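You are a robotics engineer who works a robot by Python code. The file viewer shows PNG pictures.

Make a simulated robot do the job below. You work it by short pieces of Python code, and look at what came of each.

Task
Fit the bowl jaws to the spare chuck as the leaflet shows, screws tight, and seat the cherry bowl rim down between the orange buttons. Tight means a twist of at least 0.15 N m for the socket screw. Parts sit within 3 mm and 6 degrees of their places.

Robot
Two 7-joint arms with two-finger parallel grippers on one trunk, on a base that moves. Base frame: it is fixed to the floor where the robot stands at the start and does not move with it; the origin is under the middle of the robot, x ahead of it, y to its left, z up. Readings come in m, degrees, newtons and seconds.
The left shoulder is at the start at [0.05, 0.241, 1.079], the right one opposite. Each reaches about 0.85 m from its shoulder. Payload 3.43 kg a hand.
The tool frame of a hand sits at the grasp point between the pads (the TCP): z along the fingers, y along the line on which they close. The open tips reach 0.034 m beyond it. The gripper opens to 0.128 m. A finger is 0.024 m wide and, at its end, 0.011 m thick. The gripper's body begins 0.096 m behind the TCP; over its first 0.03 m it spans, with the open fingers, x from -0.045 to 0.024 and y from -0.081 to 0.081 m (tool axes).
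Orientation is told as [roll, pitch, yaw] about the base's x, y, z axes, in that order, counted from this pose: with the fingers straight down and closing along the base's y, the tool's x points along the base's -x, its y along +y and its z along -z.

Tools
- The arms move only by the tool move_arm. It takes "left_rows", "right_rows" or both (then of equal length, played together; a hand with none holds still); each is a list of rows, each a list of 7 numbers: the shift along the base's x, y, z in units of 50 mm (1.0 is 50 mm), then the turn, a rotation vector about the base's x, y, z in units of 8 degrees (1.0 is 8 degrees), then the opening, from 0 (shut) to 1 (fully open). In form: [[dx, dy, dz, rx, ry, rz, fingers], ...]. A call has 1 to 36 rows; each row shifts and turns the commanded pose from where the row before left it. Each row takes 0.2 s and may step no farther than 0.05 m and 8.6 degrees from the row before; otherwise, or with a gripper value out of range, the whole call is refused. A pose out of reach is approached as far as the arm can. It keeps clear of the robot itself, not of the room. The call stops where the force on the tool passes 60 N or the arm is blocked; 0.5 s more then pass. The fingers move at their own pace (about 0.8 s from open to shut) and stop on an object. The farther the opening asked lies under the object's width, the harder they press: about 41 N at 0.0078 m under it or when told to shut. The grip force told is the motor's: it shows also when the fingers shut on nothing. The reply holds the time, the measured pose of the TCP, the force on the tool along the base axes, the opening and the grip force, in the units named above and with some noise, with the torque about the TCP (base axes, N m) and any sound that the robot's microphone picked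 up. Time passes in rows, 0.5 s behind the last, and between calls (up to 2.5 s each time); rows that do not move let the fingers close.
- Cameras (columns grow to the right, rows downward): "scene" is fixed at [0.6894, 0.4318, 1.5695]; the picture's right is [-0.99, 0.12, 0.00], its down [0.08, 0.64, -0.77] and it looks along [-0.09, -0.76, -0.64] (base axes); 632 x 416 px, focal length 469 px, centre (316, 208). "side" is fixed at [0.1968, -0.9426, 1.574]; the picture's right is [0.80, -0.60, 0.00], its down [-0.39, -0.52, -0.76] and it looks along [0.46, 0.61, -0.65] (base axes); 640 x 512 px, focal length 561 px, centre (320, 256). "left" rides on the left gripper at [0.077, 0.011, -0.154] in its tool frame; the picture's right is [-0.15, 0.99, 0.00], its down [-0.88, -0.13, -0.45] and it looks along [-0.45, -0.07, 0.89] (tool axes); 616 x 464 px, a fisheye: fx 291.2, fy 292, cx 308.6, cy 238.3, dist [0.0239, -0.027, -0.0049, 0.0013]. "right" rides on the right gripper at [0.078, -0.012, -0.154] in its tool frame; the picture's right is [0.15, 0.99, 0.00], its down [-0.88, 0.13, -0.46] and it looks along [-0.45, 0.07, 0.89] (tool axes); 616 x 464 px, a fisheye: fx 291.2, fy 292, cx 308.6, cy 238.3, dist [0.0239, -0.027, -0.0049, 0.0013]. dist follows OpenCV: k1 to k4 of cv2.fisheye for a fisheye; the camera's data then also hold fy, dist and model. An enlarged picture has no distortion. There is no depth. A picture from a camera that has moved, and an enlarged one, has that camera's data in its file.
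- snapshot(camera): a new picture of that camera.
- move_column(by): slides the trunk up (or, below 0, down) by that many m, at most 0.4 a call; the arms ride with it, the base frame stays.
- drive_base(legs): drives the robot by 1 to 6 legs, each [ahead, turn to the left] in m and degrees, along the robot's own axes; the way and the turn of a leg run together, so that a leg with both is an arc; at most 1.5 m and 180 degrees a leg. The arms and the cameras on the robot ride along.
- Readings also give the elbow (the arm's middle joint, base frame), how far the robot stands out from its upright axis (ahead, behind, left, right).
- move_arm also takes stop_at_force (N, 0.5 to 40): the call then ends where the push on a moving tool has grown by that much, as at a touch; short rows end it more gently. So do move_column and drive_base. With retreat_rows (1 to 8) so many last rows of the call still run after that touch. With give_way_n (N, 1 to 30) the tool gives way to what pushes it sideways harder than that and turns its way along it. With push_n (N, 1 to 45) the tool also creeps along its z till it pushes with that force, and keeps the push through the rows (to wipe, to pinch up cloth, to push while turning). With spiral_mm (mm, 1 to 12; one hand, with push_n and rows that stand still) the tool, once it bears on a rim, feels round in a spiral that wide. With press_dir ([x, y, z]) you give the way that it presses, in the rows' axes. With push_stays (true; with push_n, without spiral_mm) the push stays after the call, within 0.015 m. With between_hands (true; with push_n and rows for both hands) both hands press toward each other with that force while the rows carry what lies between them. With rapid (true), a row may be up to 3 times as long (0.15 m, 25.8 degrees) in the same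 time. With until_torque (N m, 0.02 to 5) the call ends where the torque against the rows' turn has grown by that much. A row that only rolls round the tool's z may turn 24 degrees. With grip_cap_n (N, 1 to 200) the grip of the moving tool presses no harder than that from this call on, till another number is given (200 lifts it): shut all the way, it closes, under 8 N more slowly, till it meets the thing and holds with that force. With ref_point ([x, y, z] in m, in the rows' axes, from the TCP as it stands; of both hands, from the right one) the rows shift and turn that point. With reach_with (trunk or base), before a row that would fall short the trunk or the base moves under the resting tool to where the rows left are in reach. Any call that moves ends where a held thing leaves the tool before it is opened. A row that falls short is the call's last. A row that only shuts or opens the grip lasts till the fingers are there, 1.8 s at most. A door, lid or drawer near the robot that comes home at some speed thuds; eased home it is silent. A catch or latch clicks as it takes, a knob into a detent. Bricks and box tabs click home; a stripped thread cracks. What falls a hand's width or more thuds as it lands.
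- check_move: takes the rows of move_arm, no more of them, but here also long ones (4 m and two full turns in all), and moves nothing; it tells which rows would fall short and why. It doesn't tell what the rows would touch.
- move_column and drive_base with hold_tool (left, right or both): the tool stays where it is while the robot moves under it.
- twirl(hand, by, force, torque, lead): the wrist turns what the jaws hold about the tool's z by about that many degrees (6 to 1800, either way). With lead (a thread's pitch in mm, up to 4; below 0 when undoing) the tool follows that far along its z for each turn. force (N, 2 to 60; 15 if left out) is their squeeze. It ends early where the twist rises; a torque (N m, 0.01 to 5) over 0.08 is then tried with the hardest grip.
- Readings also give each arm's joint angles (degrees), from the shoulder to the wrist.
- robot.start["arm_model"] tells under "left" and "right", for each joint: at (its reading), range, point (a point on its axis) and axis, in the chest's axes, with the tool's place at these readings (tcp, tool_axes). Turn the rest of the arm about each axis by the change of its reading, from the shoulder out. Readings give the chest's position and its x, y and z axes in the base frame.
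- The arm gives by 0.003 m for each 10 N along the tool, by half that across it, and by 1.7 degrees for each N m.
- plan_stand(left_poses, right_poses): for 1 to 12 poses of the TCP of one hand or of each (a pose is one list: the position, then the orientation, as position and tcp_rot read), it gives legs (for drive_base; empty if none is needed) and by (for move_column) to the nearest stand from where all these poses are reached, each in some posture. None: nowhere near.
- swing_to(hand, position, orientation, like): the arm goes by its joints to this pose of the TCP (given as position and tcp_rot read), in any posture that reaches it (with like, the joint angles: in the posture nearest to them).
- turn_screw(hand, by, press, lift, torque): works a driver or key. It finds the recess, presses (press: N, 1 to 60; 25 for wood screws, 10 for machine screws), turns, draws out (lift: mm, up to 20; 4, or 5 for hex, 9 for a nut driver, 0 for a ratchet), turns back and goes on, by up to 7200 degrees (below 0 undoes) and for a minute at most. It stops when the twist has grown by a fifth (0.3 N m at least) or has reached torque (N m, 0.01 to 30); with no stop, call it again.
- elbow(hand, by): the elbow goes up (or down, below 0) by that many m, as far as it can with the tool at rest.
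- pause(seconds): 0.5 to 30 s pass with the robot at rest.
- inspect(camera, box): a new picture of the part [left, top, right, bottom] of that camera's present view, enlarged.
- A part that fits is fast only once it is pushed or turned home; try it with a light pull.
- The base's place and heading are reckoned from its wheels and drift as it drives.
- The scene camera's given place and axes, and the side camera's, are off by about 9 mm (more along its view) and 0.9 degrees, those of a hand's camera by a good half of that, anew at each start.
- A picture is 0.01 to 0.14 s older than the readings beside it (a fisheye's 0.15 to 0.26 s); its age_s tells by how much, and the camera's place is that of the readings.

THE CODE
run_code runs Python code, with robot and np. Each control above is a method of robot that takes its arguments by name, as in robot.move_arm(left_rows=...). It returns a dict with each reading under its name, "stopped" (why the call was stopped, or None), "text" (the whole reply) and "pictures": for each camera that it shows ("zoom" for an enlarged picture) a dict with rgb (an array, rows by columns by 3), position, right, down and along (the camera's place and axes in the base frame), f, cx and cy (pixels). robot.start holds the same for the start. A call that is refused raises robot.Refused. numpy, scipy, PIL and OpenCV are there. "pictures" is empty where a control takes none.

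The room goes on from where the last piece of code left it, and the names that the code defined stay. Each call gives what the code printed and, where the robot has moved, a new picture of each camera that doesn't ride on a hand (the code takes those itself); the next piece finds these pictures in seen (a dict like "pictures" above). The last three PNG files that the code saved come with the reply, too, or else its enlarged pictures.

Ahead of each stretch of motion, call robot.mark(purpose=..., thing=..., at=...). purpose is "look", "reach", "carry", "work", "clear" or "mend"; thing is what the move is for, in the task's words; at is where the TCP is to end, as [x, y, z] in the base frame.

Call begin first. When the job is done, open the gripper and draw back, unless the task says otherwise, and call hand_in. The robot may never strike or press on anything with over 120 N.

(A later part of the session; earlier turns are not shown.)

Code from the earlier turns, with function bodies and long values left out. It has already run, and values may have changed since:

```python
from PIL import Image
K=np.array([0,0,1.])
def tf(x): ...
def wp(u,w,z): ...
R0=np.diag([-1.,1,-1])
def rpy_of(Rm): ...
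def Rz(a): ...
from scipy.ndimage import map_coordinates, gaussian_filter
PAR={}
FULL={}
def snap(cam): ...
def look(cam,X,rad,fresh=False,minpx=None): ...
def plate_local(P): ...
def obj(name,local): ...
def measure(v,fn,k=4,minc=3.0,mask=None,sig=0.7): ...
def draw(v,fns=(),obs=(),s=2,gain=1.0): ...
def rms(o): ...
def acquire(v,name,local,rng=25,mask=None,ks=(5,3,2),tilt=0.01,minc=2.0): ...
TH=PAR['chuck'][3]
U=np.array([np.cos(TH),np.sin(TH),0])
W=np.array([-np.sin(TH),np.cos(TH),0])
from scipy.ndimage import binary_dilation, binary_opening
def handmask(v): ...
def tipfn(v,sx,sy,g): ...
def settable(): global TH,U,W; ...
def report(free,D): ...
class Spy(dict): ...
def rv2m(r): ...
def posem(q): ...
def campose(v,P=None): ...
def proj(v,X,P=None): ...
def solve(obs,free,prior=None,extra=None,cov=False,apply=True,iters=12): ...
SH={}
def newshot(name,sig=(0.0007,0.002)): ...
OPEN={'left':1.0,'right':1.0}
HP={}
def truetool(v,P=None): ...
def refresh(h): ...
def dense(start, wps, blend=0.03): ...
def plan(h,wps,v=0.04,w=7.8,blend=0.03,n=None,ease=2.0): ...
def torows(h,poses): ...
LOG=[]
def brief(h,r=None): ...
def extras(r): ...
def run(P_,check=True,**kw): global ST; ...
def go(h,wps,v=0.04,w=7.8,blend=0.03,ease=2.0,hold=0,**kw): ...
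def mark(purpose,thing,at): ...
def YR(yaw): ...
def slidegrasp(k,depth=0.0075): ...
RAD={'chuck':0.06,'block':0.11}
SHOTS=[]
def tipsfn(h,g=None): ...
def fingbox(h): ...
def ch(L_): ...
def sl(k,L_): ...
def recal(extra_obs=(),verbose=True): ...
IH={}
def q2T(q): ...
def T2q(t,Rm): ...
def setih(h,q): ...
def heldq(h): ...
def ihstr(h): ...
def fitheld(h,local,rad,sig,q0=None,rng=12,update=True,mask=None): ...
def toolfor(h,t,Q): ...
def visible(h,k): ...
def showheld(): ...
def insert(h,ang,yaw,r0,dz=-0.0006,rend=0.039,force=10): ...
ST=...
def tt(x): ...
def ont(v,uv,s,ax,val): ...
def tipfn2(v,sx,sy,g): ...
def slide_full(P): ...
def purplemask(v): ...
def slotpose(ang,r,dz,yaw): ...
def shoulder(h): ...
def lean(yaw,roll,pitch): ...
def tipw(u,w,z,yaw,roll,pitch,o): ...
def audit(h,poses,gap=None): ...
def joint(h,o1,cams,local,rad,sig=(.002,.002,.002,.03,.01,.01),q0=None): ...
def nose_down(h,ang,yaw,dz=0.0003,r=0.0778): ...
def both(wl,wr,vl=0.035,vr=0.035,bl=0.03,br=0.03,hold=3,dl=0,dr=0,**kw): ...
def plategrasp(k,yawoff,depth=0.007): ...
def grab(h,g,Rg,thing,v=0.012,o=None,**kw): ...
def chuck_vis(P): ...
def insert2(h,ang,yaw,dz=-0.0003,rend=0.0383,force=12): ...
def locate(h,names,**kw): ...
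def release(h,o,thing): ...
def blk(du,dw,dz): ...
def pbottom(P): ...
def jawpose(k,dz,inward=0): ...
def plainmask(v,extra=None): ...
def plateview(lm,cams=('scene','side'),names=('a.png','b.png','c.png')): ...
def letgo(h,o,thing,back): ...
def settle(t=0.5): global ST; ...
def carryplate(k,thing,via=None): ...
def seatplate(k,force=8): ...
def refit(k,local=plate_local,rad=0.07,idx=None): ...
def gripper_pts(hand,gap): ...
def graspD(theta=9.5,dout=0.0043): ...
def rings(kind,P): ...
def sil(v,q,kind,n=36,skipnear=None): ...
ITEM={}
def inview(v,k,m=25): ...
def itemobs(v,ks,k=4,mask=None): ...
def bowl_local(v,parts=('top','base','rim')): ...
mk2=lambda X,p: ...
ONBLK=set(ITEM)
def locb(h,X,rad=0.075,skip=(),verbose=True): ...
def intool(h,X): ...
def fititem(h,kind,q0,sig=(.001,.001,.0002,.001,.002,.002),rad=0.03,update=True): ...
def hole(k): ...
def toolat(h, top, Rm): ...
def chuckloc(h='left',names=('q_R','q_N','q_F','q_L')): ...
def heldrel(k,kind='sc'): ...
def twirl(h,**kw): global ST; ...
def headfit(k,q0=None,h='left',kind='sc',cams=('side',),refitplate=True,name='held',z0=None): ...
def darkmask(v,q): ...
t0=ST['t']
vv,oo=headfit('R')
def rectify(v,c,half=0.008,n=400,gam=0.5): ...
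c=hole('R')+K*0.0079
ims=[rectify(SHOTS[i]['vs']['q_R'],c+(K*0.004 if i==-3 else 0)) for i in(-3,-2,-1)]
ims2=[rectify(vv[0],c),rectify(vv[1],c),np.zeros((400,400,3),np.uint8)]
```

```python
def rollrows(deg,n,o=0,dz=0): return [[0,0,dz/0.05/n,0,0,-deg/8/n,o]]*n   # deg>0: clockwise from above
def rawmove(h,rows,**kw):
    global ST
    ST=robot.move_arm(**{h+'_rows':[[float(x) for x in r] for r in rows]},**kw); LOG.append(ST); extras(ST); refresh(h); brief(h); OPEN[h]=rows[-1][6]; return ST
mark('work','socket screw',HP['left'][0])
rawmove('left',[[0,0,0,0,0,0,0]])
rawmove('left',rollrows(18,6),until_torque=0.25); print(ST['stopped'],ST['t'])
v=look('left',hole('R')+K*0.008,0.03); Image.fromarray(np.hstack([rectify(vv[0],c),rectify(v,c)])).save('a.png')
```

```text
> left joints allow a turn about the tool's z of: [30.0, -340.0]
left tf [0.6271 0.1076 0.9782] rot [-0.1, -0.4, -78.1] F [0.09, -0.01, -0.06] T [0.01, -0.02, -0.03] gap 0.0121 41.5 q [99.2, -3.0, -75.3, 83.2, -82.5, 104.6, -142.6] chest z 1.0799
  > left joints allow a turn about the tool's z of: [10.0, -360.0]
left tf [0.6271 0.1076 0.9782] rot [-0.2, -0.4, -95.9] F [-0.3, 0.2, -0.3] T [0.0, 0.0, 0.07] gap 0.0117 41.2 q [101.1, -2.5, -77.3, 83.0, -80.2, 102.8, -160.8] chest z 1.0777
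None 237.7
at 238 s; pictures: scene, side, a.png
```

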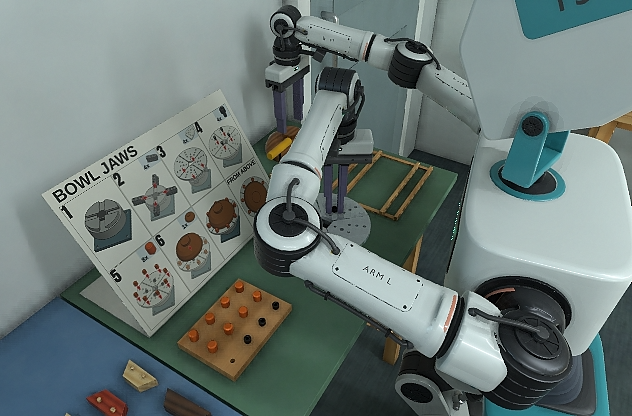

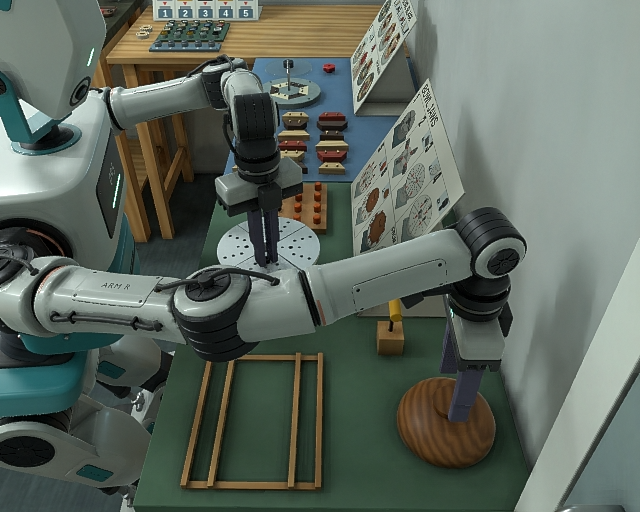

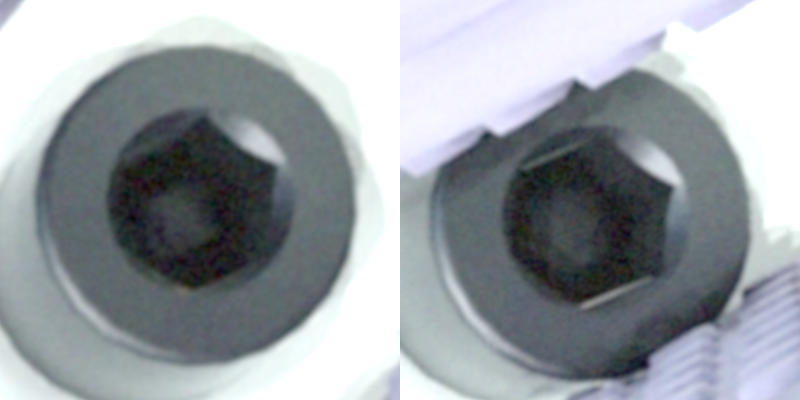

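```python
def yawof(h): 
    Rm=HP[h][1]@R0.T; y=np.degrees(np.arctan2(Rm[1,0],Rm[0,0])-TH); lo=-80 if h=='left' else -300
    return (y-lo)%360+lo
GD={'sc':0.0064,'bt':0.010}; GO={'sc':0.18,'bt':0.21}; NAME={'sc':'socket screw','bt':'orange button'}
def toblock(k,yaw=90,up=0.022):
    kind=ITEM[k]; g=PAR[k][:3]+K*(0.034-GD[kind]); p,Rm=HP['left']; y0=yawof('left'); o=GO[kind]
    zt=PAR['q_R'][2]+0.034+up; pe=tf(p); ge=tf(g)
    w_edge=max(0.275,pe[1]+0.02); f=(w_edge-pe[1])/(ge[1]-pe[1]); pm=wp(pe[0]+(ge[0]-pe[0])*f,w_edge,zt)
    d=pm-p; d[2]=0; d/=np.linalg.norm(d)
    wps=[(np.r_[p[:2],zt],YR(y0+(yaw-y0)*0.05),o),(pm,YR(y0+(yaw-y0)*0.55),o),(g+K*0.035,YR(yaw),o),(g+K*0.004,YR(yaw),o)]
    pl=plan('left',wps,v=0.04,blend=[0.012,0.03,0.03],ease=2.5)
    return g,pl
def descend(k,yaw=90):
    kind=ITEM[k]; o=GO[kind]; g=PAR[k][:3]+K*(0.034-GD[kind]); c=PAR[k][:3]*0.6+blk(0,0,0.01)*0.4
    v=locb('left',c); print('top in tool',np.round(intool('left',PAR[k][:3])*1000,2))
    p=HP['left'][0]; run({'left':[(np.r_[g[:2],(g[2]+p[2])/2],YR(yaw),o)]+[(g,YR(yaw),o)]*3})
    v=locb('left',c); print('top in tool',np.round(intool('left',PAR[k][:3])*1000,2)); return v
def closeon(k,yaw=90):
    kind=ITEM[k]; o=GO[kind]; g=PAR[k][:3]+K*(0.034-GD[kind]); c=PAR[k][:3]*0.6+blk(0,0,0.01)*0.4
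    run({'left':[(g,YR(yaw),o),(g,YR(yaw),0)]},check=False); ONBLK.discard(k)
    locb('left',c); v,o=fititem('left',kind,PAR[k]); return v,o
def showpath(pl):
    for p,Rm,o in pl:
        t=p+Rm[:,2]*0.034; print(np.round(tf(t),3),'r %.3f'%np.linalg.norm(t[:2]-PAR['chuck'][:2]),'over plate %.0f'%((t[2]-PAR['q_R'][2])*1000))
mark('clear','socket screw',HP['left'][0]); rawmove('left',[[0,0,0,0,0,0,0.18]])
vv,oo=headfit('R'); PAR['h_R']=PAR['held'].copy()
g,pl=toblock('sc2'); showpath(pl); print(robot.check_move(left_rows=torows('left',pl))['text'])
```

```text
  > left joints allow a turn about the tool's z of: [10.0, -360.0]
left tf [0.6271 0.1075 0.9781] rot [-0.2, -0.4, -95.9] F [0.16, 0.13, -0.31] T [0.0, -0.02, 0.01] gap 0.0236 0.1 q [101.1, -2.6, -77.3, 83.0, -80.2, 102.8, -160.8] chest z 1.0777
plates [('q_R', (104, 0.12)), ('q_N', (170, 0.18)), ('q_F', (159, 0.11)), ('q_L', (170, 0.17)), ('q_R', (108, 0.21))] 
plate R [ -0.1  -40.22  16.81] -92.26 tool rel hole [ 0.18 -0.35 35.51] [ -0.2675  -0.3911 -58.2052]
head rel hole [-0.04  0.02  7.7 ] [(43, 0.86), (32, 0.37)]
[0.627 0.109 0.949] r 0.041 over plate 7
[0.627 0.112 0.96 ] r 0.038 over plate 19
[0.627 0.127 0.963] r 0.024 over plate 22
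[0.627 0.144 0.963] r 0.007 over plate 22
[0.627 0.161 0.963] r 0.011 over plate 22
[0.627 0.178 0.963] r 0.028 over plate 22
[0.627 0.195 0.963] r 0.045 over plate 22
[0.627 0.212 0.963] r 0.062 over plate 22
[0.626 0.229 0.963] r 0.079 over plate 22
[0.626 0.246 0.963] r 0.096 over plate 22
[0.626 0.263 0.962] r 0.113 over plate 21
[0.626 0.279 0.959] r 0.129 over plate 18
[0.626 0.295 0.955] r 0.145 over plate 13
[0.626 0.311 0.948] r 0.161 over plate 7
[0.626 0.327 0.942] r 0.177 over plate 0
[0.626 0.342 0.935] r 0.192 over plate -7
[0.626 0.358 0.928] r 0.208 over plate -13
[0.626 0.374 0.922] r 0.224 over plate -20
[0.625 0.389 0.915] r 0.239 over plate -27
[0.625 0.405 0.904] r 0.255 over plate -37
[0.625 0.411 0.884] r 0.261 over plate -57
[0.625 0.411 0.875] r 0.261 over plate -67
every row is in reach
at 238 s; pictures: scene, side, 960_zoom.png, 962_zoom.png, 964_zoom.png
```

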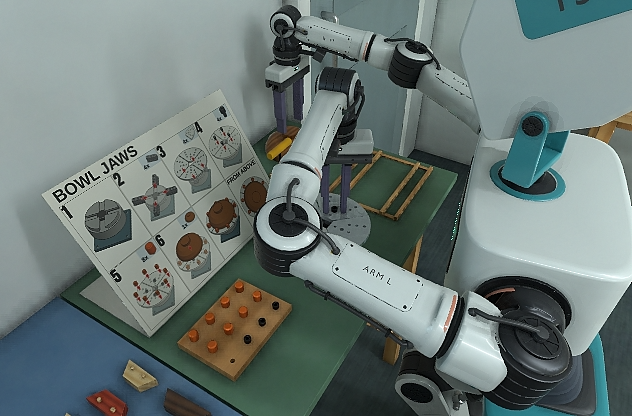

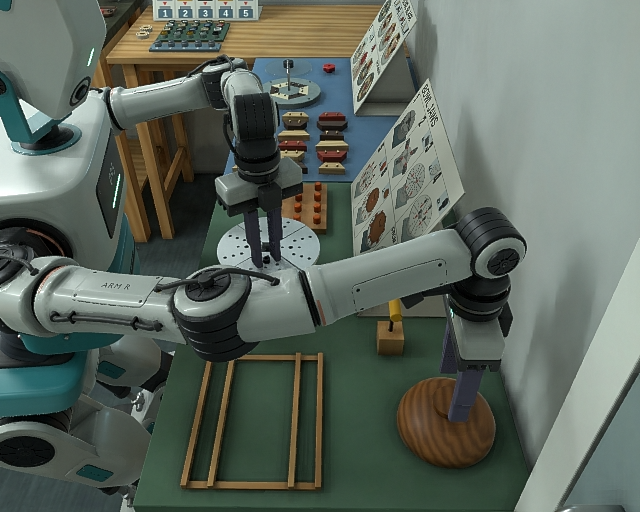

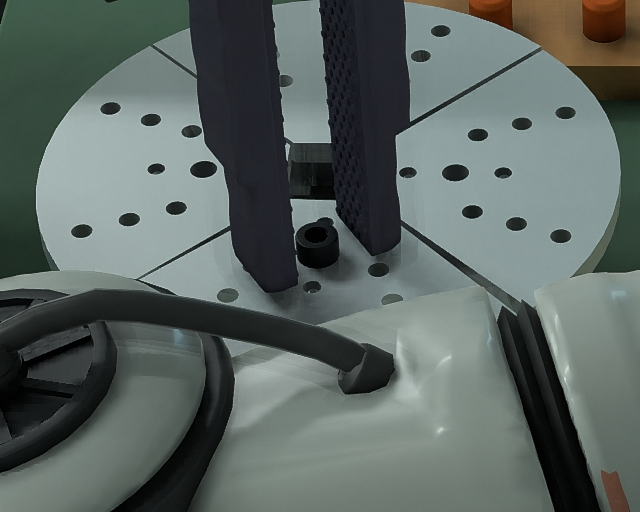

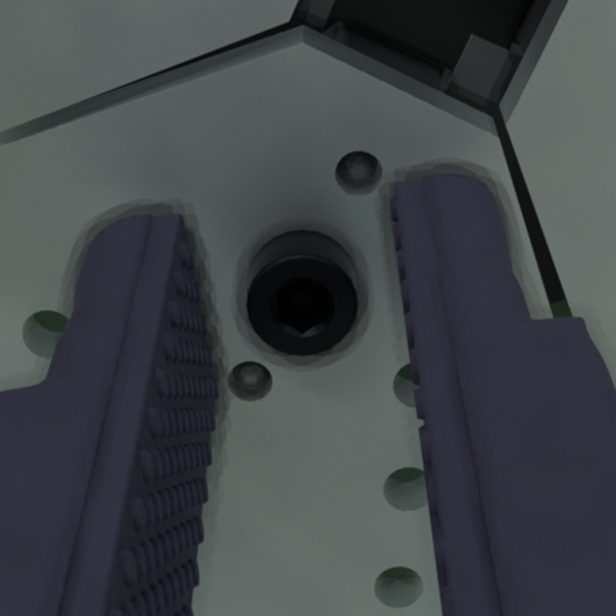

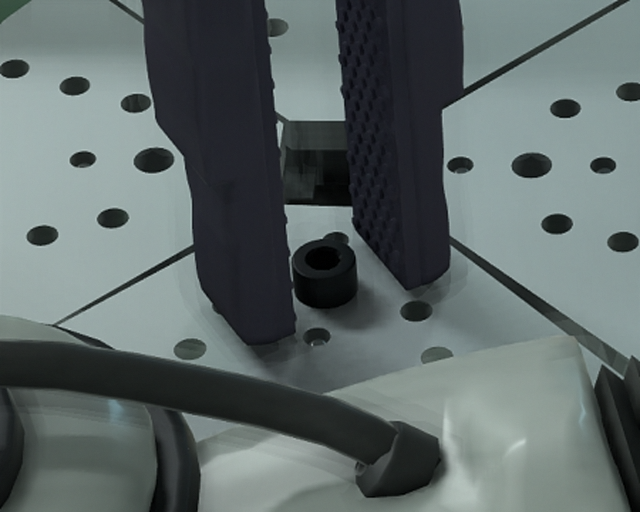

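```python
mark('reach','socket screw',g)
run({'left':pl+[pl[-1]]*3})
v=descend('sc2'); draw(v,[tipsfn('left')]+[obj(k,sil(v,PAR[k],ITEM[k])) for k in ONBLK],gain=1.6).save('a.png')
```

```text
> left joints allow a turn about the tool's z of: [130.0, -220.0]
left tf [0.624  0.4121 0.9102] rot [0.1, -0.1, 52.5] F [-0.2, -0.15, -0.22] T [0.0, -0.01, 0.01] gap 0.0236 0.0 q [104.7, 48.4, -96.2, 107.9, -79.4, 91.9, -41.3] chest z 1.0802
  miss mm [-1.15 -0.24  1.42] deg [ 0.07 -0.16  0.03]
shot57 corr [ 0.79  1.25 -1.04  3.21 -0.21  1.17] sd [0.16 0.21 0.12 1.01 0.88 0.34] {'bt00': (31, 0.22), 'bt01': (46, 0.25), 'bt02': (40, 0.13), 'bt03': (0, 0), 'bt11': (45, 0.24), 'bt12': (46, 0.18), 'bt13': (43, 0.18), 'sc1': (36, 0.4), 'sc2': (34, 0.41), 'block': (26, 0.19)} 
  tool [0.6236 0.4129 0.9094] [ 0.016  -0.3049 90.0994]
top in tool [ 1.83 -1.66 32.16]
  > left joints allow a turn about the tool's z of: [130.0, -220.0]
left tf [0.6249 0.4084 0.9077] rot [0.2, 0.6, 52.5] F [0.12, -0.04, -0.23] T [0.02, 0.01, -0.03] gap 0.0236 0.1 q [104.0, 48.2, -96.1, 107.4, -79.3, 91.2, -41.6] chest z 1.0802
  miss mm [-0.41 -1.77  0.89] deg [-0.33  0.42 -0.08]
shot58 corr [ 1.12  0.   -0.55  2.78 -0.11  1.92] sd [0.16 0.2  0.12 1.   0.87 0.34] {'bt00': (32, 0.13), 'bt01': (46, 0.18), 'bt02': (33, 0.32), 'bt03': (1, 2.39), 'bt11': (46, 0.18), 'bt12': (45, 0.17), 'bt13': (45, 0.32), 'sc1': (36, 0.47), 'sc2': (35, 0.5), 'block': (26, 0.23)} 
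  tool [0.6254 0.4105 0.9054] [ 0.2222  0.3828 90.0346]
top in tool [-0.9  -0.03 28.09]
at 244 s; pictures: scene, side, a.png
```

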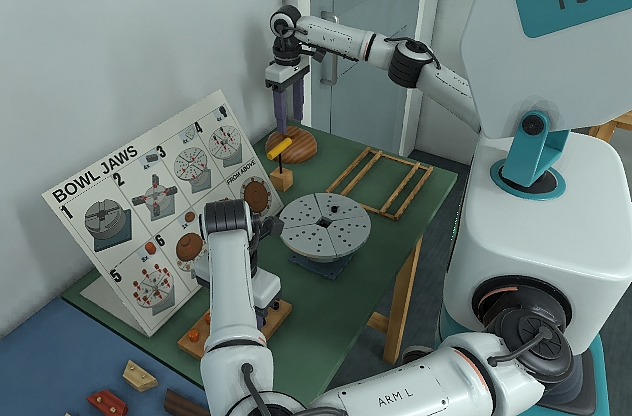

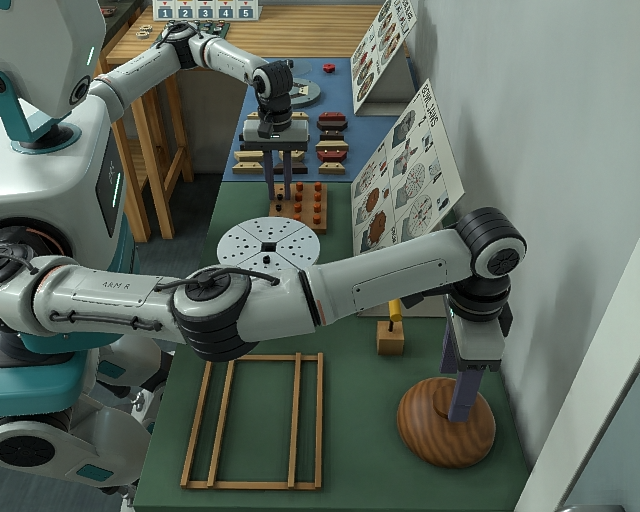

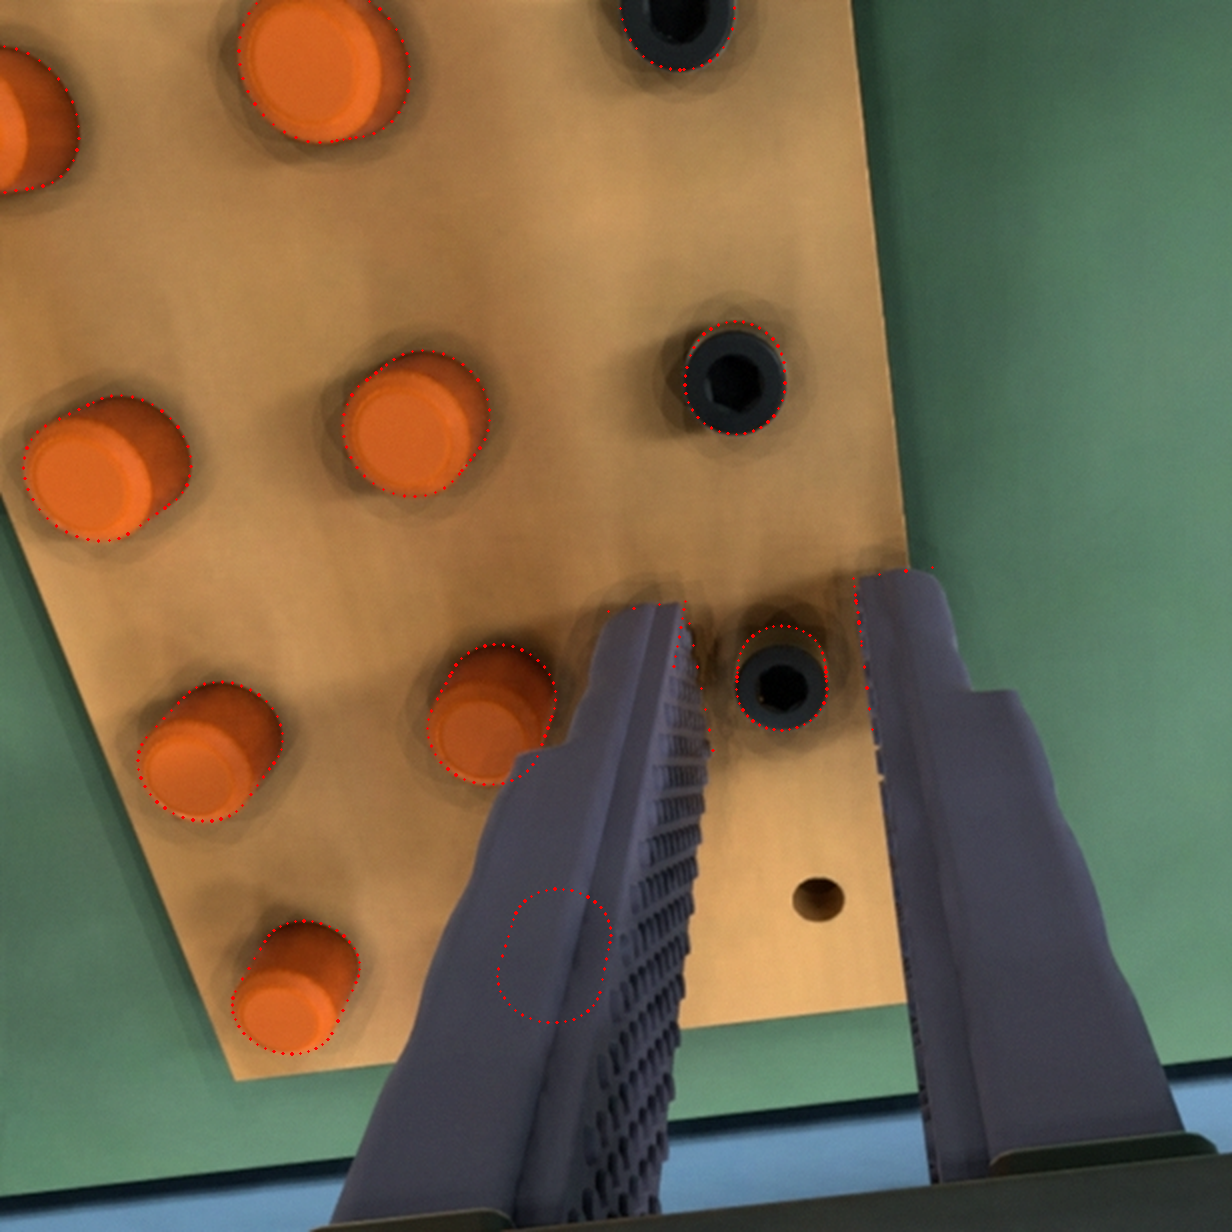

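```python
LEN={'sc':0.022,'bt':0.024}
def tochuck(kind,X,yaw,over=0.003,top=0.012):
    """carry the held part to hover with its tip `over` above X; pass with the tip `top` above the plates"""
    p,Rm=HP['left']; y0=yawof('left'); hv=toolat('left',X+K*(LEN[kind]+over),YR(yaw))[0]; pe=tf(p); ge=tf(hv)
    zt=hv[2]-over+top+0.006
    w_edge=max(0.275,ge[1]+0.03); f=min(0.85,(w_edge-pe[1])/(ge[1]-pe[1])); pm=wp(pe[0]+(ge[0]-pe[0])*f,pe[1]+(ge[1]-pe[1])*f,zt)
    wps=[(p+K*0.045,YR(y0),0),(pm,YR(y0+(yaw-y0)*max(f,0.6)),0),(np.r_[hv[:2],zt],YR(yaw),0),(hv,YR(yaw),0)]
    return plan('left',wps,v=0.035,blend=[0.028,0.04,0.02],ease=2.5)
def tippath(pl,kind):
    for p,Rm,o in pl:
        t=p+Rm@IH['left'][0]-K*LEN[kind]; print(np.round(tf(t),3),'r %.3f'%np.linalg.norm(t[:2]-PAR['chuck'][:2]),'over plate %.0f'%((t[2]-PAR['q_R'][2])*1000),'over block %.0f'%((t[2]-PAR['block'][2])*1000))
v,o=closeon('sc2')
pl=tochuck('sc',hole('F'),90); tippath(pl,'sc')
```

```text
> left joints allow a turn about the tool's z of: [130.0, -210.0]
left tf [0.6274 0.41   0.9037] rot [0.1, -0.2, 52.3] F [0.4, 0.2, 0.0] T [-0.01, 0.0, 0.04] gap 0.0112 40.9 q [104.0, 48.1, -96.4, 107.7, -80.0, 91.2, -41.2] chest z 1.0802
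  miss mm [-0.4  -0.44 -1.11] deg [ 0.04 -0.05 -0.02]
shot59 corr [ 0.66 -0.6  -0.7   3.28 -2.08  1.55] sd [0.17 0.22 0.13 1.11 0.95 0.34] {'bt00': (33, 0.19), 'bt01': (46, 0.27), 'bt02': (41, 0.15), 'bt03': (11, 0.75), 'bt11': (45, 0.24), 'bt12': (46, 0.16), 'bt13': (46, 0.16), 'sc1': (36, 0.37), 'block': (26, 0.15)} 
  tool [0.6256 0.4114 0.9033] [ 0.0034 -0.2888 90.0647]
held (35, 0.79) move [ 0.29 -0.13  0.1 ] in tool [ 0.35  0.03 25.98]
[0.626 0.411 0.865] r 0.261 over plate -77 over block -1
[0.626 0.41  0.887] r 0.260 over plate -54 over block 22
[0.629 0.388 0.91 ] r 0.238 over plate -31 over block 45
[0.634 0.358 0.923] r 0.208 over plate -18 over block 58
[0.639 0.328 0.936] r 0.178 over plate -5 over block 71
[0.643 0.298 0.949] r 0.148 over plate 7 over block 84
[0.648 0.266 0.957] r 0.118 over plate 15 over block 92
[0.654 0.233 0.959] r 0.087 over plate 18 over block 94
[0.659 0.201 0.959] r 0.059 over plate 18 over block 94
[0.664 0.168 0.959] r 0.041 over plate 18 over block 94
[0.667 0.15  0.952] r 0.040 over plate 11 over block 87
[0.667 0.15  0.944] r 0.040 over plate 3 over block 79
at 246 s; pictures: scene, side, 981_zoom.png, 983_zoom.png
```

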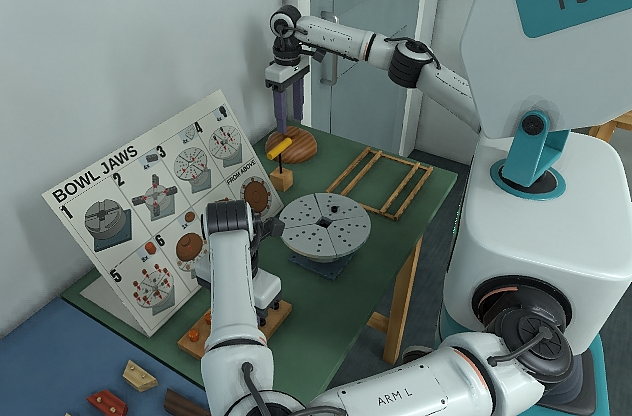

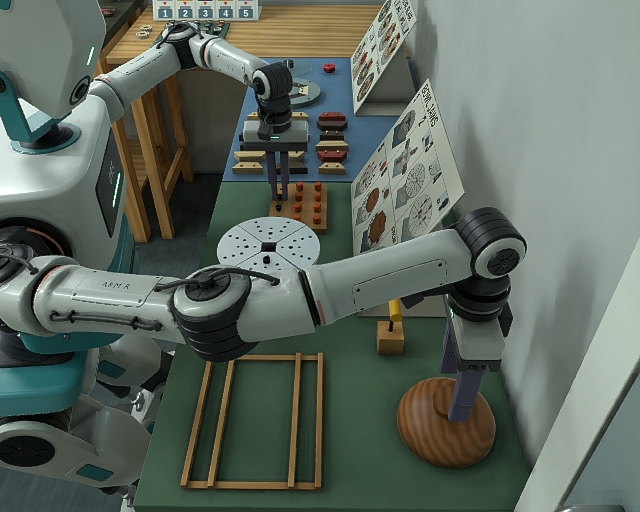

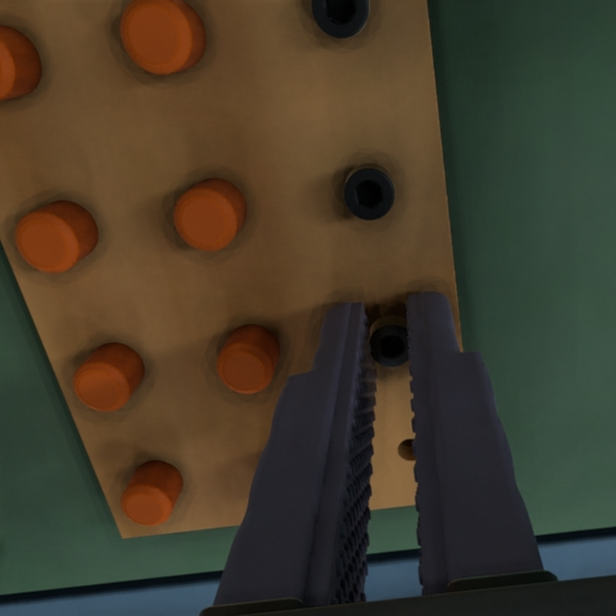

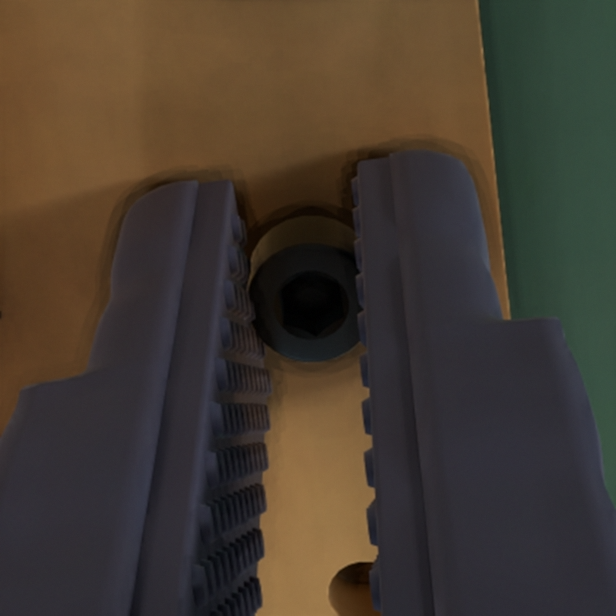

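```python
def heldrel(k,kind='sc',X=None,cams=('side',)):
    h='left'; snap(h); lm=[n for n in('q_R','q_N','q_F','q_L') if visible(h,n)]
    nm=newshot('shot%d'%len(SHOTS),(0.001,0.003)); obs=[]; vs={}
    for n in lm:
        v=look(h,PAR[n][:3],RAD[n]); v['extra']=nm; vs[n]=v; o=acquire(v,n,plate_local,rng=20,mask=handmask(v)); o['s']=0.7
        if o['ownrms'][0]>25 and o['ownrms'][1]<0.45: obs.append(o)
    for c in cams:
        for n in lm:
            v=look(c,PAR[n][:3],0.07,fresh=(n==lm[0])); o=acquire(v,n,plate_local,rng=4,mask=purplemask(v))
            if o['ownrms'][0]>50 and o['ownrms'][1]<0.25: obs.append(o)
    pr={nm:(np.zeros(6),SH[nm])}; pr.update({n:(PAR[n].copy(),np.array([.0005,.0005,.0001,.01,.001,.001])) for n in lm})
    fr={n:[0,1,3] for n in lm}; fr[nm]=None; solve(obs,fr,pr)
    SHOTS.append(dict(h=h,name=nm,obs=obs,vs=vs,st=ST)); FULL[h]['extra']=nm; HP[h]=truetool(vs[lm[0]])
    print([(o['v']['cam'],o['name'],rms(o)) for o in obs]); plates()
    print('tool tilt/yaw',rpy_of(Rz(-np.degrees(TH))@HP[h][1]))
    if kind:
        q=heldq(h); X=hole(k) if X is None else X()
        print('head rel hole',np.round(tf(q[:3]-X)*1000,2),'tip',np.round(tf(q[:3]-posem(q)[1][:,2]*LEN[kind]-X)*1000,2))
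def plates(): print({n[2]:list(np.round(np.r_[tf(PAR[n][:3]-PAR['chuck'][:3])[:2]*1000,(np.degrees(PAR[n][3]-TH)+45)%90-45],2).tolist()) for n in('q_R','q_N','q_F','q_L')})
def sideview(X,kind,name='b.png',gain=1.4):
    PAR['held']=heldq('left'); v2=look('side',X,0.03,fresh=True,minpx=30); draw(v2,[obj('held',sil(v2,PAR['held'],kind))],gain=gain,s=1.2).save(name)
mark('carry','socket screw',toolat('left',hole('F')+K*0.012,YR(90))[0])
run({'left':pl+[pl[-1]]*4})
heldrel('F'); sideview(hole('F')+K*0.01,'sc')
```

```text
> left joints allow a turn about the tool's z of: [150.0, -220.0]
left tf [0.6673 0.149  0.993 ] rot [-0.1, 0.2, 52.0] F [-0.19, 0.29, 0.31] T [0.0, 0.01, 0.06] gap 0.0112 41.2 q [112.0, 2.3, -90.4, 77.1, -68.7, 95.0, -25.0] chest z 1.0781
  miss mm [-1.12 -1.14  1.01] deg [-0.29  0.01 -0.39]
[('left', 'q_R', (163, 0.17)), ('left', 'q_N', (170, 0.13)), ('left', 'q_F', (105, 0.17)), ('left', 'q_L', (116, 0.1)), ('side', 'q_R', (128, 0.14)), ('side', 'q_N', (166, 0.09)), ('side', 'q_F', (147, 0.11)), ('side', 'q_L', (130, 0.07))]
{'R': [-0.11, -40.24, -2.28], 'N': [-39.95, 0.56, -0.35], 'F': [39.51, -0.44, 0.32], 'L': [-0.17, 40.12, -0.08]}
tool tilt/yaw [-0.1752  0.0623 89.6842]
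head rel hole [ 0.71  0.66 24.85] tip [0.79 0.51 2.85]
at 249 s; pictures: scene, side, b.png
```

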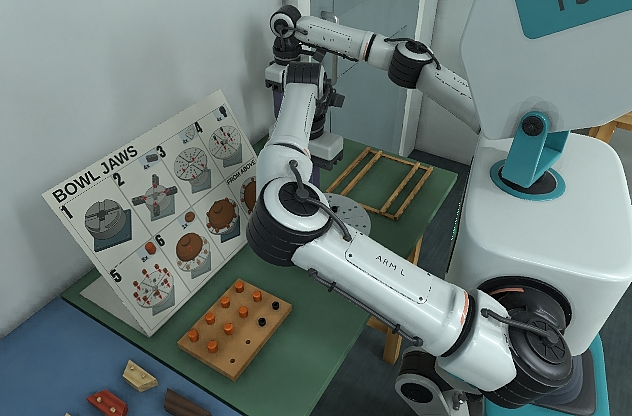

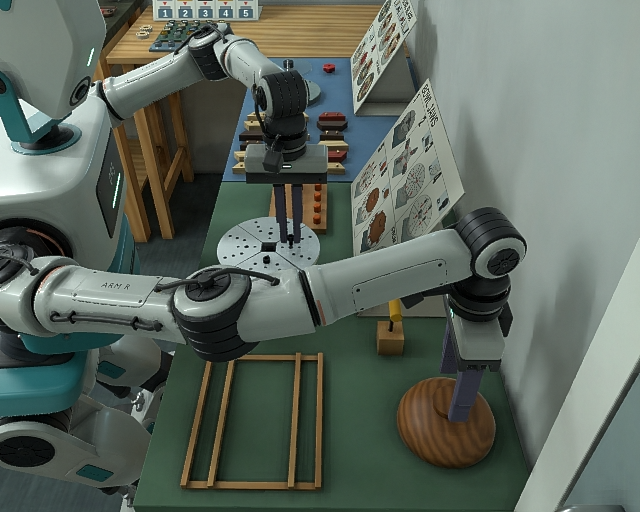

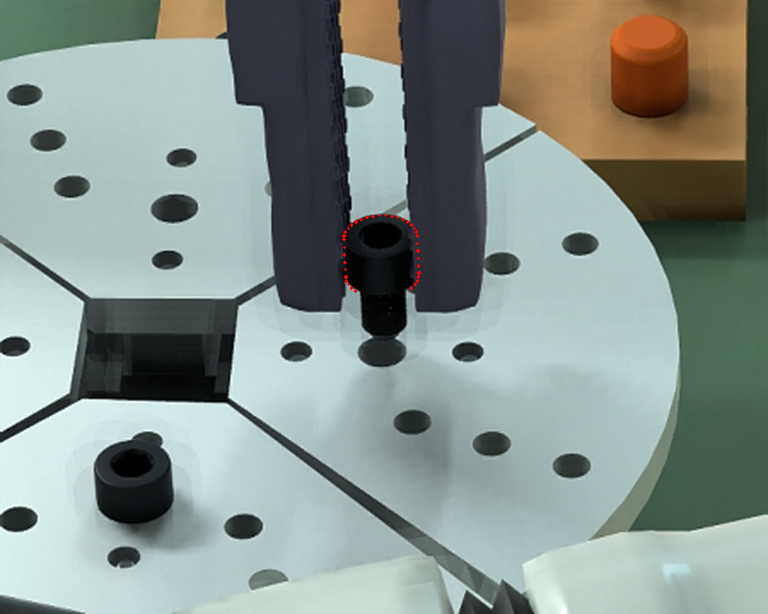

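```python
def screwin(k,yaw=90):
    X=hole(k); X[:2]=(X[:2]+PAR['j_'+k][:2])/2
    mark('work','socket screw',toolat('left',X+K*0.012,YR(yaw))[0])
    z0=heldq('left')[2]-X[2]
    zs=[z0-0.001,min(z0-0.002,0.0228),0.021,0.0185,0.016,0.014,0.0125,0.0113,0.0103,0.0095]
    poses=[toolat('left',X+K*z,YR(yaw))+(0,) for z in zs]
    run({'left':poses+[poses[-1]]*2},stop_at_force=4)
    heldrel(k); sideview(hole(k)+K*0.01,'sc')
screwin('F')
```

```text
> left joints allow a turn about the tool's z of: [150.0, -220.0]
  > stopped in row 11 (left hand): the force on the tool changed by as much as was asked; the commanded pose now lies on the row's line, as far along as the tool got
left tf [0.6663 0.1491 0.9807] rot [-0.3, 0.1, 52.4] F [0.3, 0.5, 0.3] T [-0.01, -0.01, 0.0] gap 0.0112 41.0 q [110.9, 2.4, -91.2, 78.4, -69.5, 93.7, -23.9] chest z 1.0781
[('left', 'q_R', (163, 0.16)), ('left', 'q_N', (170, 0.14)), ('left', 'q_F', (96, 0.15)), ('left', 'q_L', (114, 0.1)), ('side', 'q_R', (129, 0.14)), ('side', 'q_N', (166, 0.09)), ('side', 'q_F', (125, 0.11)), ('side', 'q_L', (128, 0.07))]
{'R': [-0.1, -40.23, -2.28], 'N': [-39.95, 0.56, -0.35], 'F': [39.54, -0.51, -0.35], 'L': [-0.18, 40.13, -0.09]}
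tool tilt/yaw [-0.1668  0.0804 90.1803]
head rel hole [ 0.29  0.02 11.99] tip [  0.37  -0.13 -10.01]
at 252 s; pictures: scene, side, b.png
```

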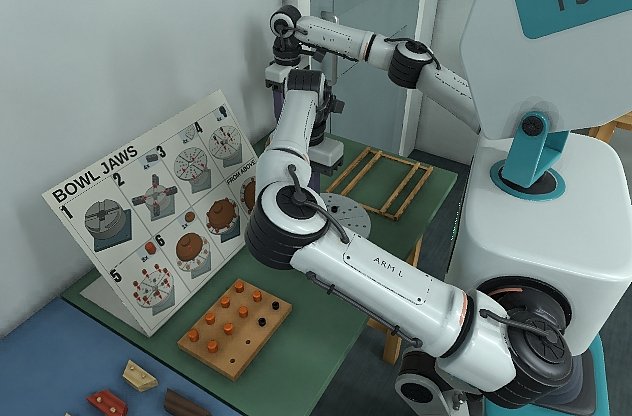

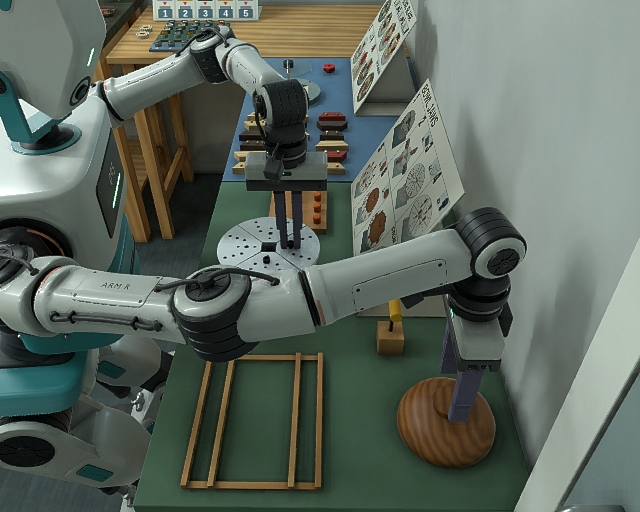

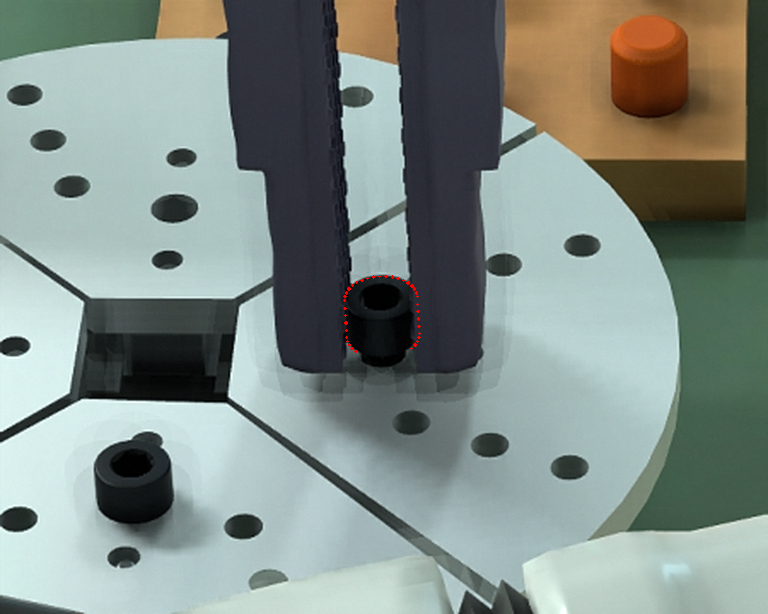

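```python
def roll(deg,o,dz=0.,step=23.0):
    n=int(np.ceil(abs(deg)/step+0.8)); w=np.ones(n); w[0]=w[-1]=0.6; w/=w.sum()
    return [[0,0,dz/0.05*x,0,0,-deg/8*x,o] for x in w]
SH0=[[0,0,0,0,0,0,0]]; OPN=[[0,0,0,0,0,0,0.16]]
def tryrows(rows,**kw):
    try: return rawmove('left',rows,**kw)
    except robot.Refused as e: print('REFUSED',e); return None
mark('work','socket screw',HP['left'][0]-K*0.0025); t0=ST['t']
r=tryrows(roll(138,0,-0.0007)+[[0,0,0,0,0,0,0]]+OPN+roll(-285,0.16,0.0003)+[[0,0,0,0,0,0,0.16]]+SH0)
print(ST['t']-t0)
```

```text
> left joints allow a turn about the tool's z of: [290.0, -80.0]
left tf [0.6681 0.1494 0.9803] rot [-0.3, 0.0, -160.2] F [0.26, -0.09, -0.09] T [0.02, -0.01, 0.0] gap 0.0117 40.9 q [123.1, 0.1, -107.6, 77.9, -53.6, 82.6, 117.0] chest z 1.0785
5.800000000000011
at 258 s; pictures: scene, side
```

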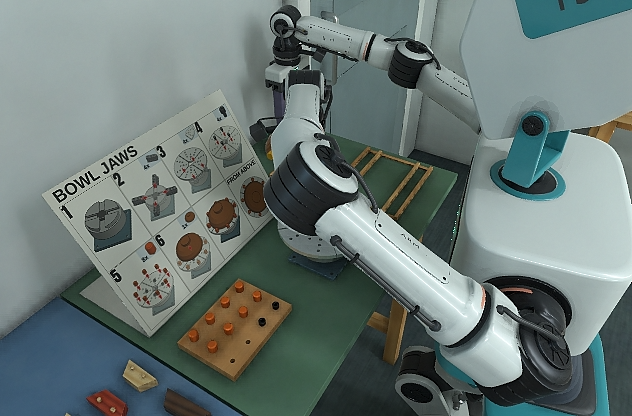

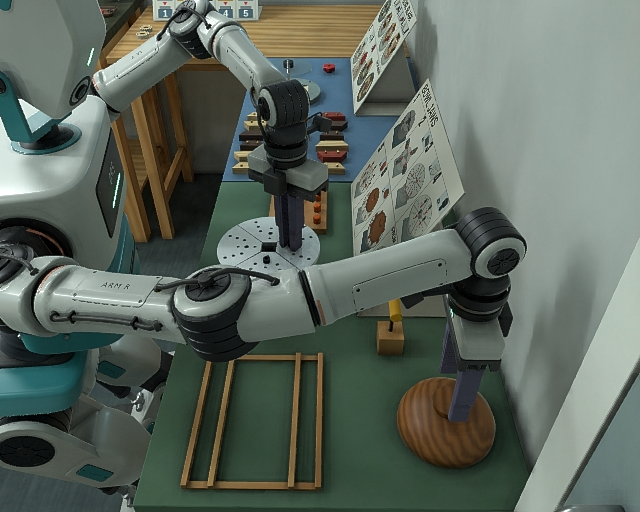

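```python
heldrel('F',None); print('tool rel hole',tf(HP['left'][0]-hole('F'))*1000)
r=tryrows(roll(285,0,-0.001)+[[0,0,0,0,0,0,0]]+OPN)
vv,oo=headfit('F',z0=0.0105)
draw(vv[1],[obj('held',sil(vv[1],PAR['held'],'sc'))],gain=1.4,s=1.2).save('b.png')
```

```text
[('left', 'q_R', (45, 0.27)), ('left', 'q_N', (138, 0.11)), ('left', 'q_F', (113, 0.15)), ('left', 'q_L', (170, 0.12)), ('side', 'q_R', (130, 0.14)), ('side', 'q_N', (166, 0.08)), ('side', 'q_F', (120, 0.11)), ('side', 'q_L', (109, 0.06))]
{'R': [-0.09, -40.26, -2.32], 'N': [-39.95, 0.56, -0.36], 'F': [39.81, -0.26, -1.72], 'L': [-0.19, 40.13, -0.08]}
tool tilt/yaw [  -0.3007    0.0148 -122.511 ]
tool rel hole [ 0.1615 -0.2899 36.9712]
  > left joints allow a turn about the tool's z of: [10.0, -360.0]
left tf [0.667  0.1489 0.9791] rot [-0.2, 0.2, -85.7] F [-0.04, -0.12, -0.02] T [0.01, 0.02, 0.01] gap 0.0207 0.1 q [102.5, 1.7, -80.7, 78.0, -79.3, 101.9, -160.1] chest z 1.0783
plates [('q_R', (100, 0.16)), ('q_N', (170, 0.16)), ('q_F', (119, 0.14)), ('q_L', (170, 0.18)), ('q_F', (116, 0.13))] 
plate F [39.81 -0.24 16.77] -1.76 tool rel hole [ 0.73 -0.07 35.99] [ -0.3463   0.1065 -48.0374]
head rel hole [ 0.26  0.06 10.62] [(39, 0.97), (14, 0.63)]
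at 261 s; pictures: scene, side, b.png
```

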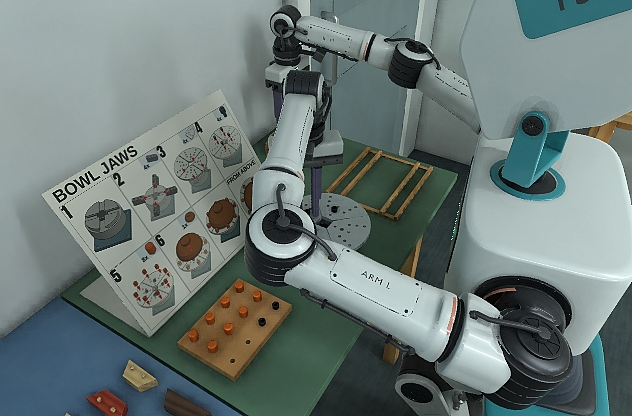

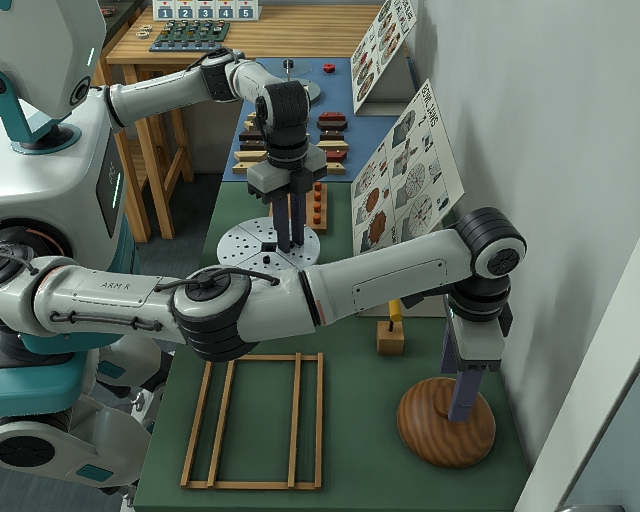

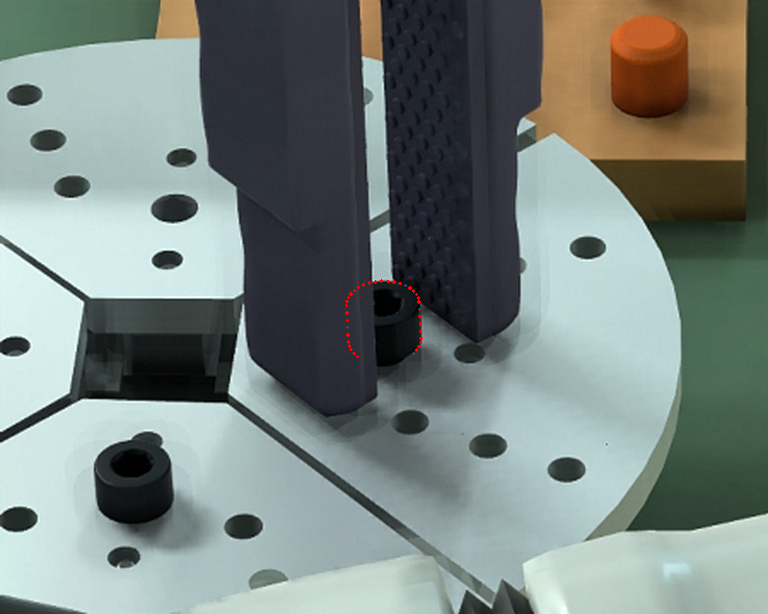

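```python
HOLDO=[[0,0,0,0,0,0,0.16]]; HOLDS=[[0,0,0,0,0,0,0]]
def stroke(back,fwd,up=0.0009,**kw):
    return rawmove('left',roll(-back,0.16,up)+HOLDO+SH0+roll(fwd,0,-0.00125*fwd/360)+HOLDS+OPN,**kw)
stroke(285,285); stroke(285,285)
rawmove('left',roll(-290,0.16,0.0009)+HOLDO+SH0)
rawmove('left',roll(190,0,-0.0006)[:-1]+[[0,0,0,0,0,-1,0]]*8,until_torque=0.12); print(ST['stopped'],ST['t'],yawof('left'))
```

```text
> left joints allow a turn about the tool's z of: [10.0, -360.0]
left tf [0.666  0.148  0.9779] rot [-0.1, 0.1, -85.5] F [1.28, -0.39, 0.03] T [0.0, 0.01, 0.0] gap 0.02 0.0 q [102.4, 1.7, -80.8, 78.4, -79.4, 101.7, -159.5] chest z 1.0797
  > left joints allow a turn about the tool's z of: [10.0, -360.0]
left tf [0.6682 0.148  0.9785] rot [-0.3, 0.0, -85.5] F [0.27, -0.06, -0.17] T [-0.03, 0.06, -0.02] gap 0.0207 0.1 q [102.2, 1.6, -80.1, 77.9, -79.6, 102.4, -159.8] chest z 1.0768
  > left joints allow a turn about the tool's z of: [300.0, -70.0]
left tf [0.6668 0.1491 0.9808] rot [-0.1, 0.0, -155.6] F [-0.1, -0.31, -0.25] T [-0.03, -0.05, -0.02] gap 0.0106 41.1 q [122.7, 0.5, -106.6, 78.3, -54.5, 83.0, 122.2] chest z 1.0795
  > left joints allow a turn about the tool's z of: [60.0, -310.0]
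left tf [0.667  0.1484 0.9794] rot [-0.3, -0.1, -37.0] F [1.4, -1.3, 1.8] T [0.02, 0.01, -0.01] gap 0.0105 41.0 q [104.9, 2.2, -83.2, 78.1, -76.7, 99.7, -111.8] chest z 1.0769
None 284.0 0.6248244227224262
at 284 s; pictures: scene, side
```

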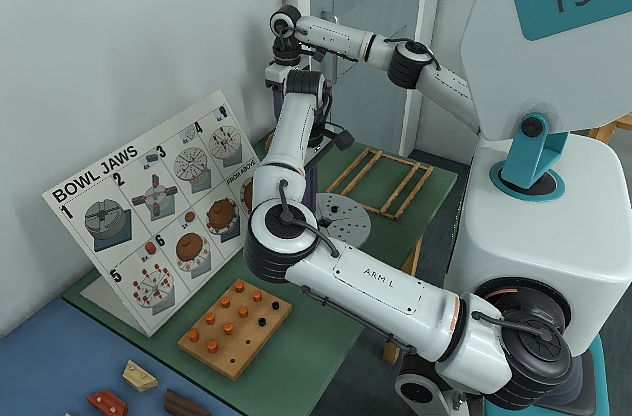

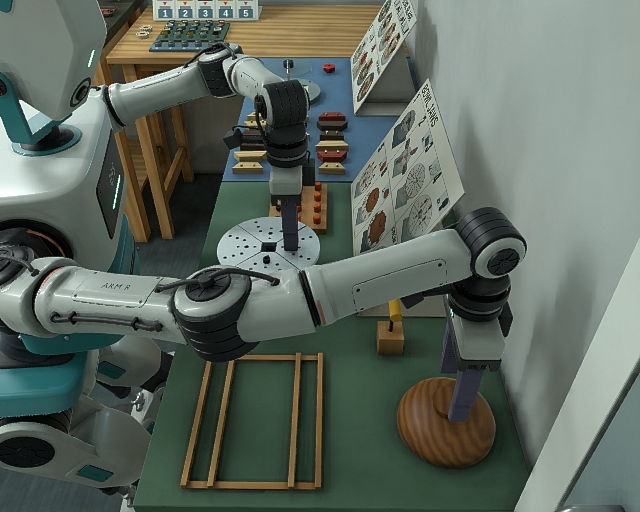

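```python
mark('clear','socket screw',HP['left'][0]); rawmove('left',[[0,0,0,0,0,0,0.18]])
vv,oo=headfit('F',z0=0.0085); PAR['h_F']=PAR['held'].copy()
for v,o,n in zip(vv,oo,'ab'): draw(v,[obj('held',sil(v,PAR['held'],'sc'))],gain=1.6,s=1.2).save(n+'.png')
```

```text
> left joints allow a turn about the tool's z of: [60.0, -310.0]
left tf [0.6657 0.1478 0.9795] rot [-0.3, -0.1, -37.0] F [1.32, -0.56, 1.7] T [0.01, -0.01, 0.02] gap 0.0235 0.0 q [104.8, 2.2, -83.3, 78.3, -76.7, 99.7, -111.7] chest z 1.0768
plates [('q_R', (164, 0.18)), ('q_N', (170, 0.24)), ('q_F', (75, 0.15)), ('q_L', (170, 0.13)), ('q_F', (125, 0.12))] 
plate F [39.67 -0.31 16.77] -1.67 tool rel hole [-0.04 -0.47 35.75] [-0.2705 -0.0464  0.4875]
head rel hole [-0.4   0.08  9.25] [(40, 0.39), (0, 0)]
at 285 s; pictures: scene, side, a.png, b.png
```

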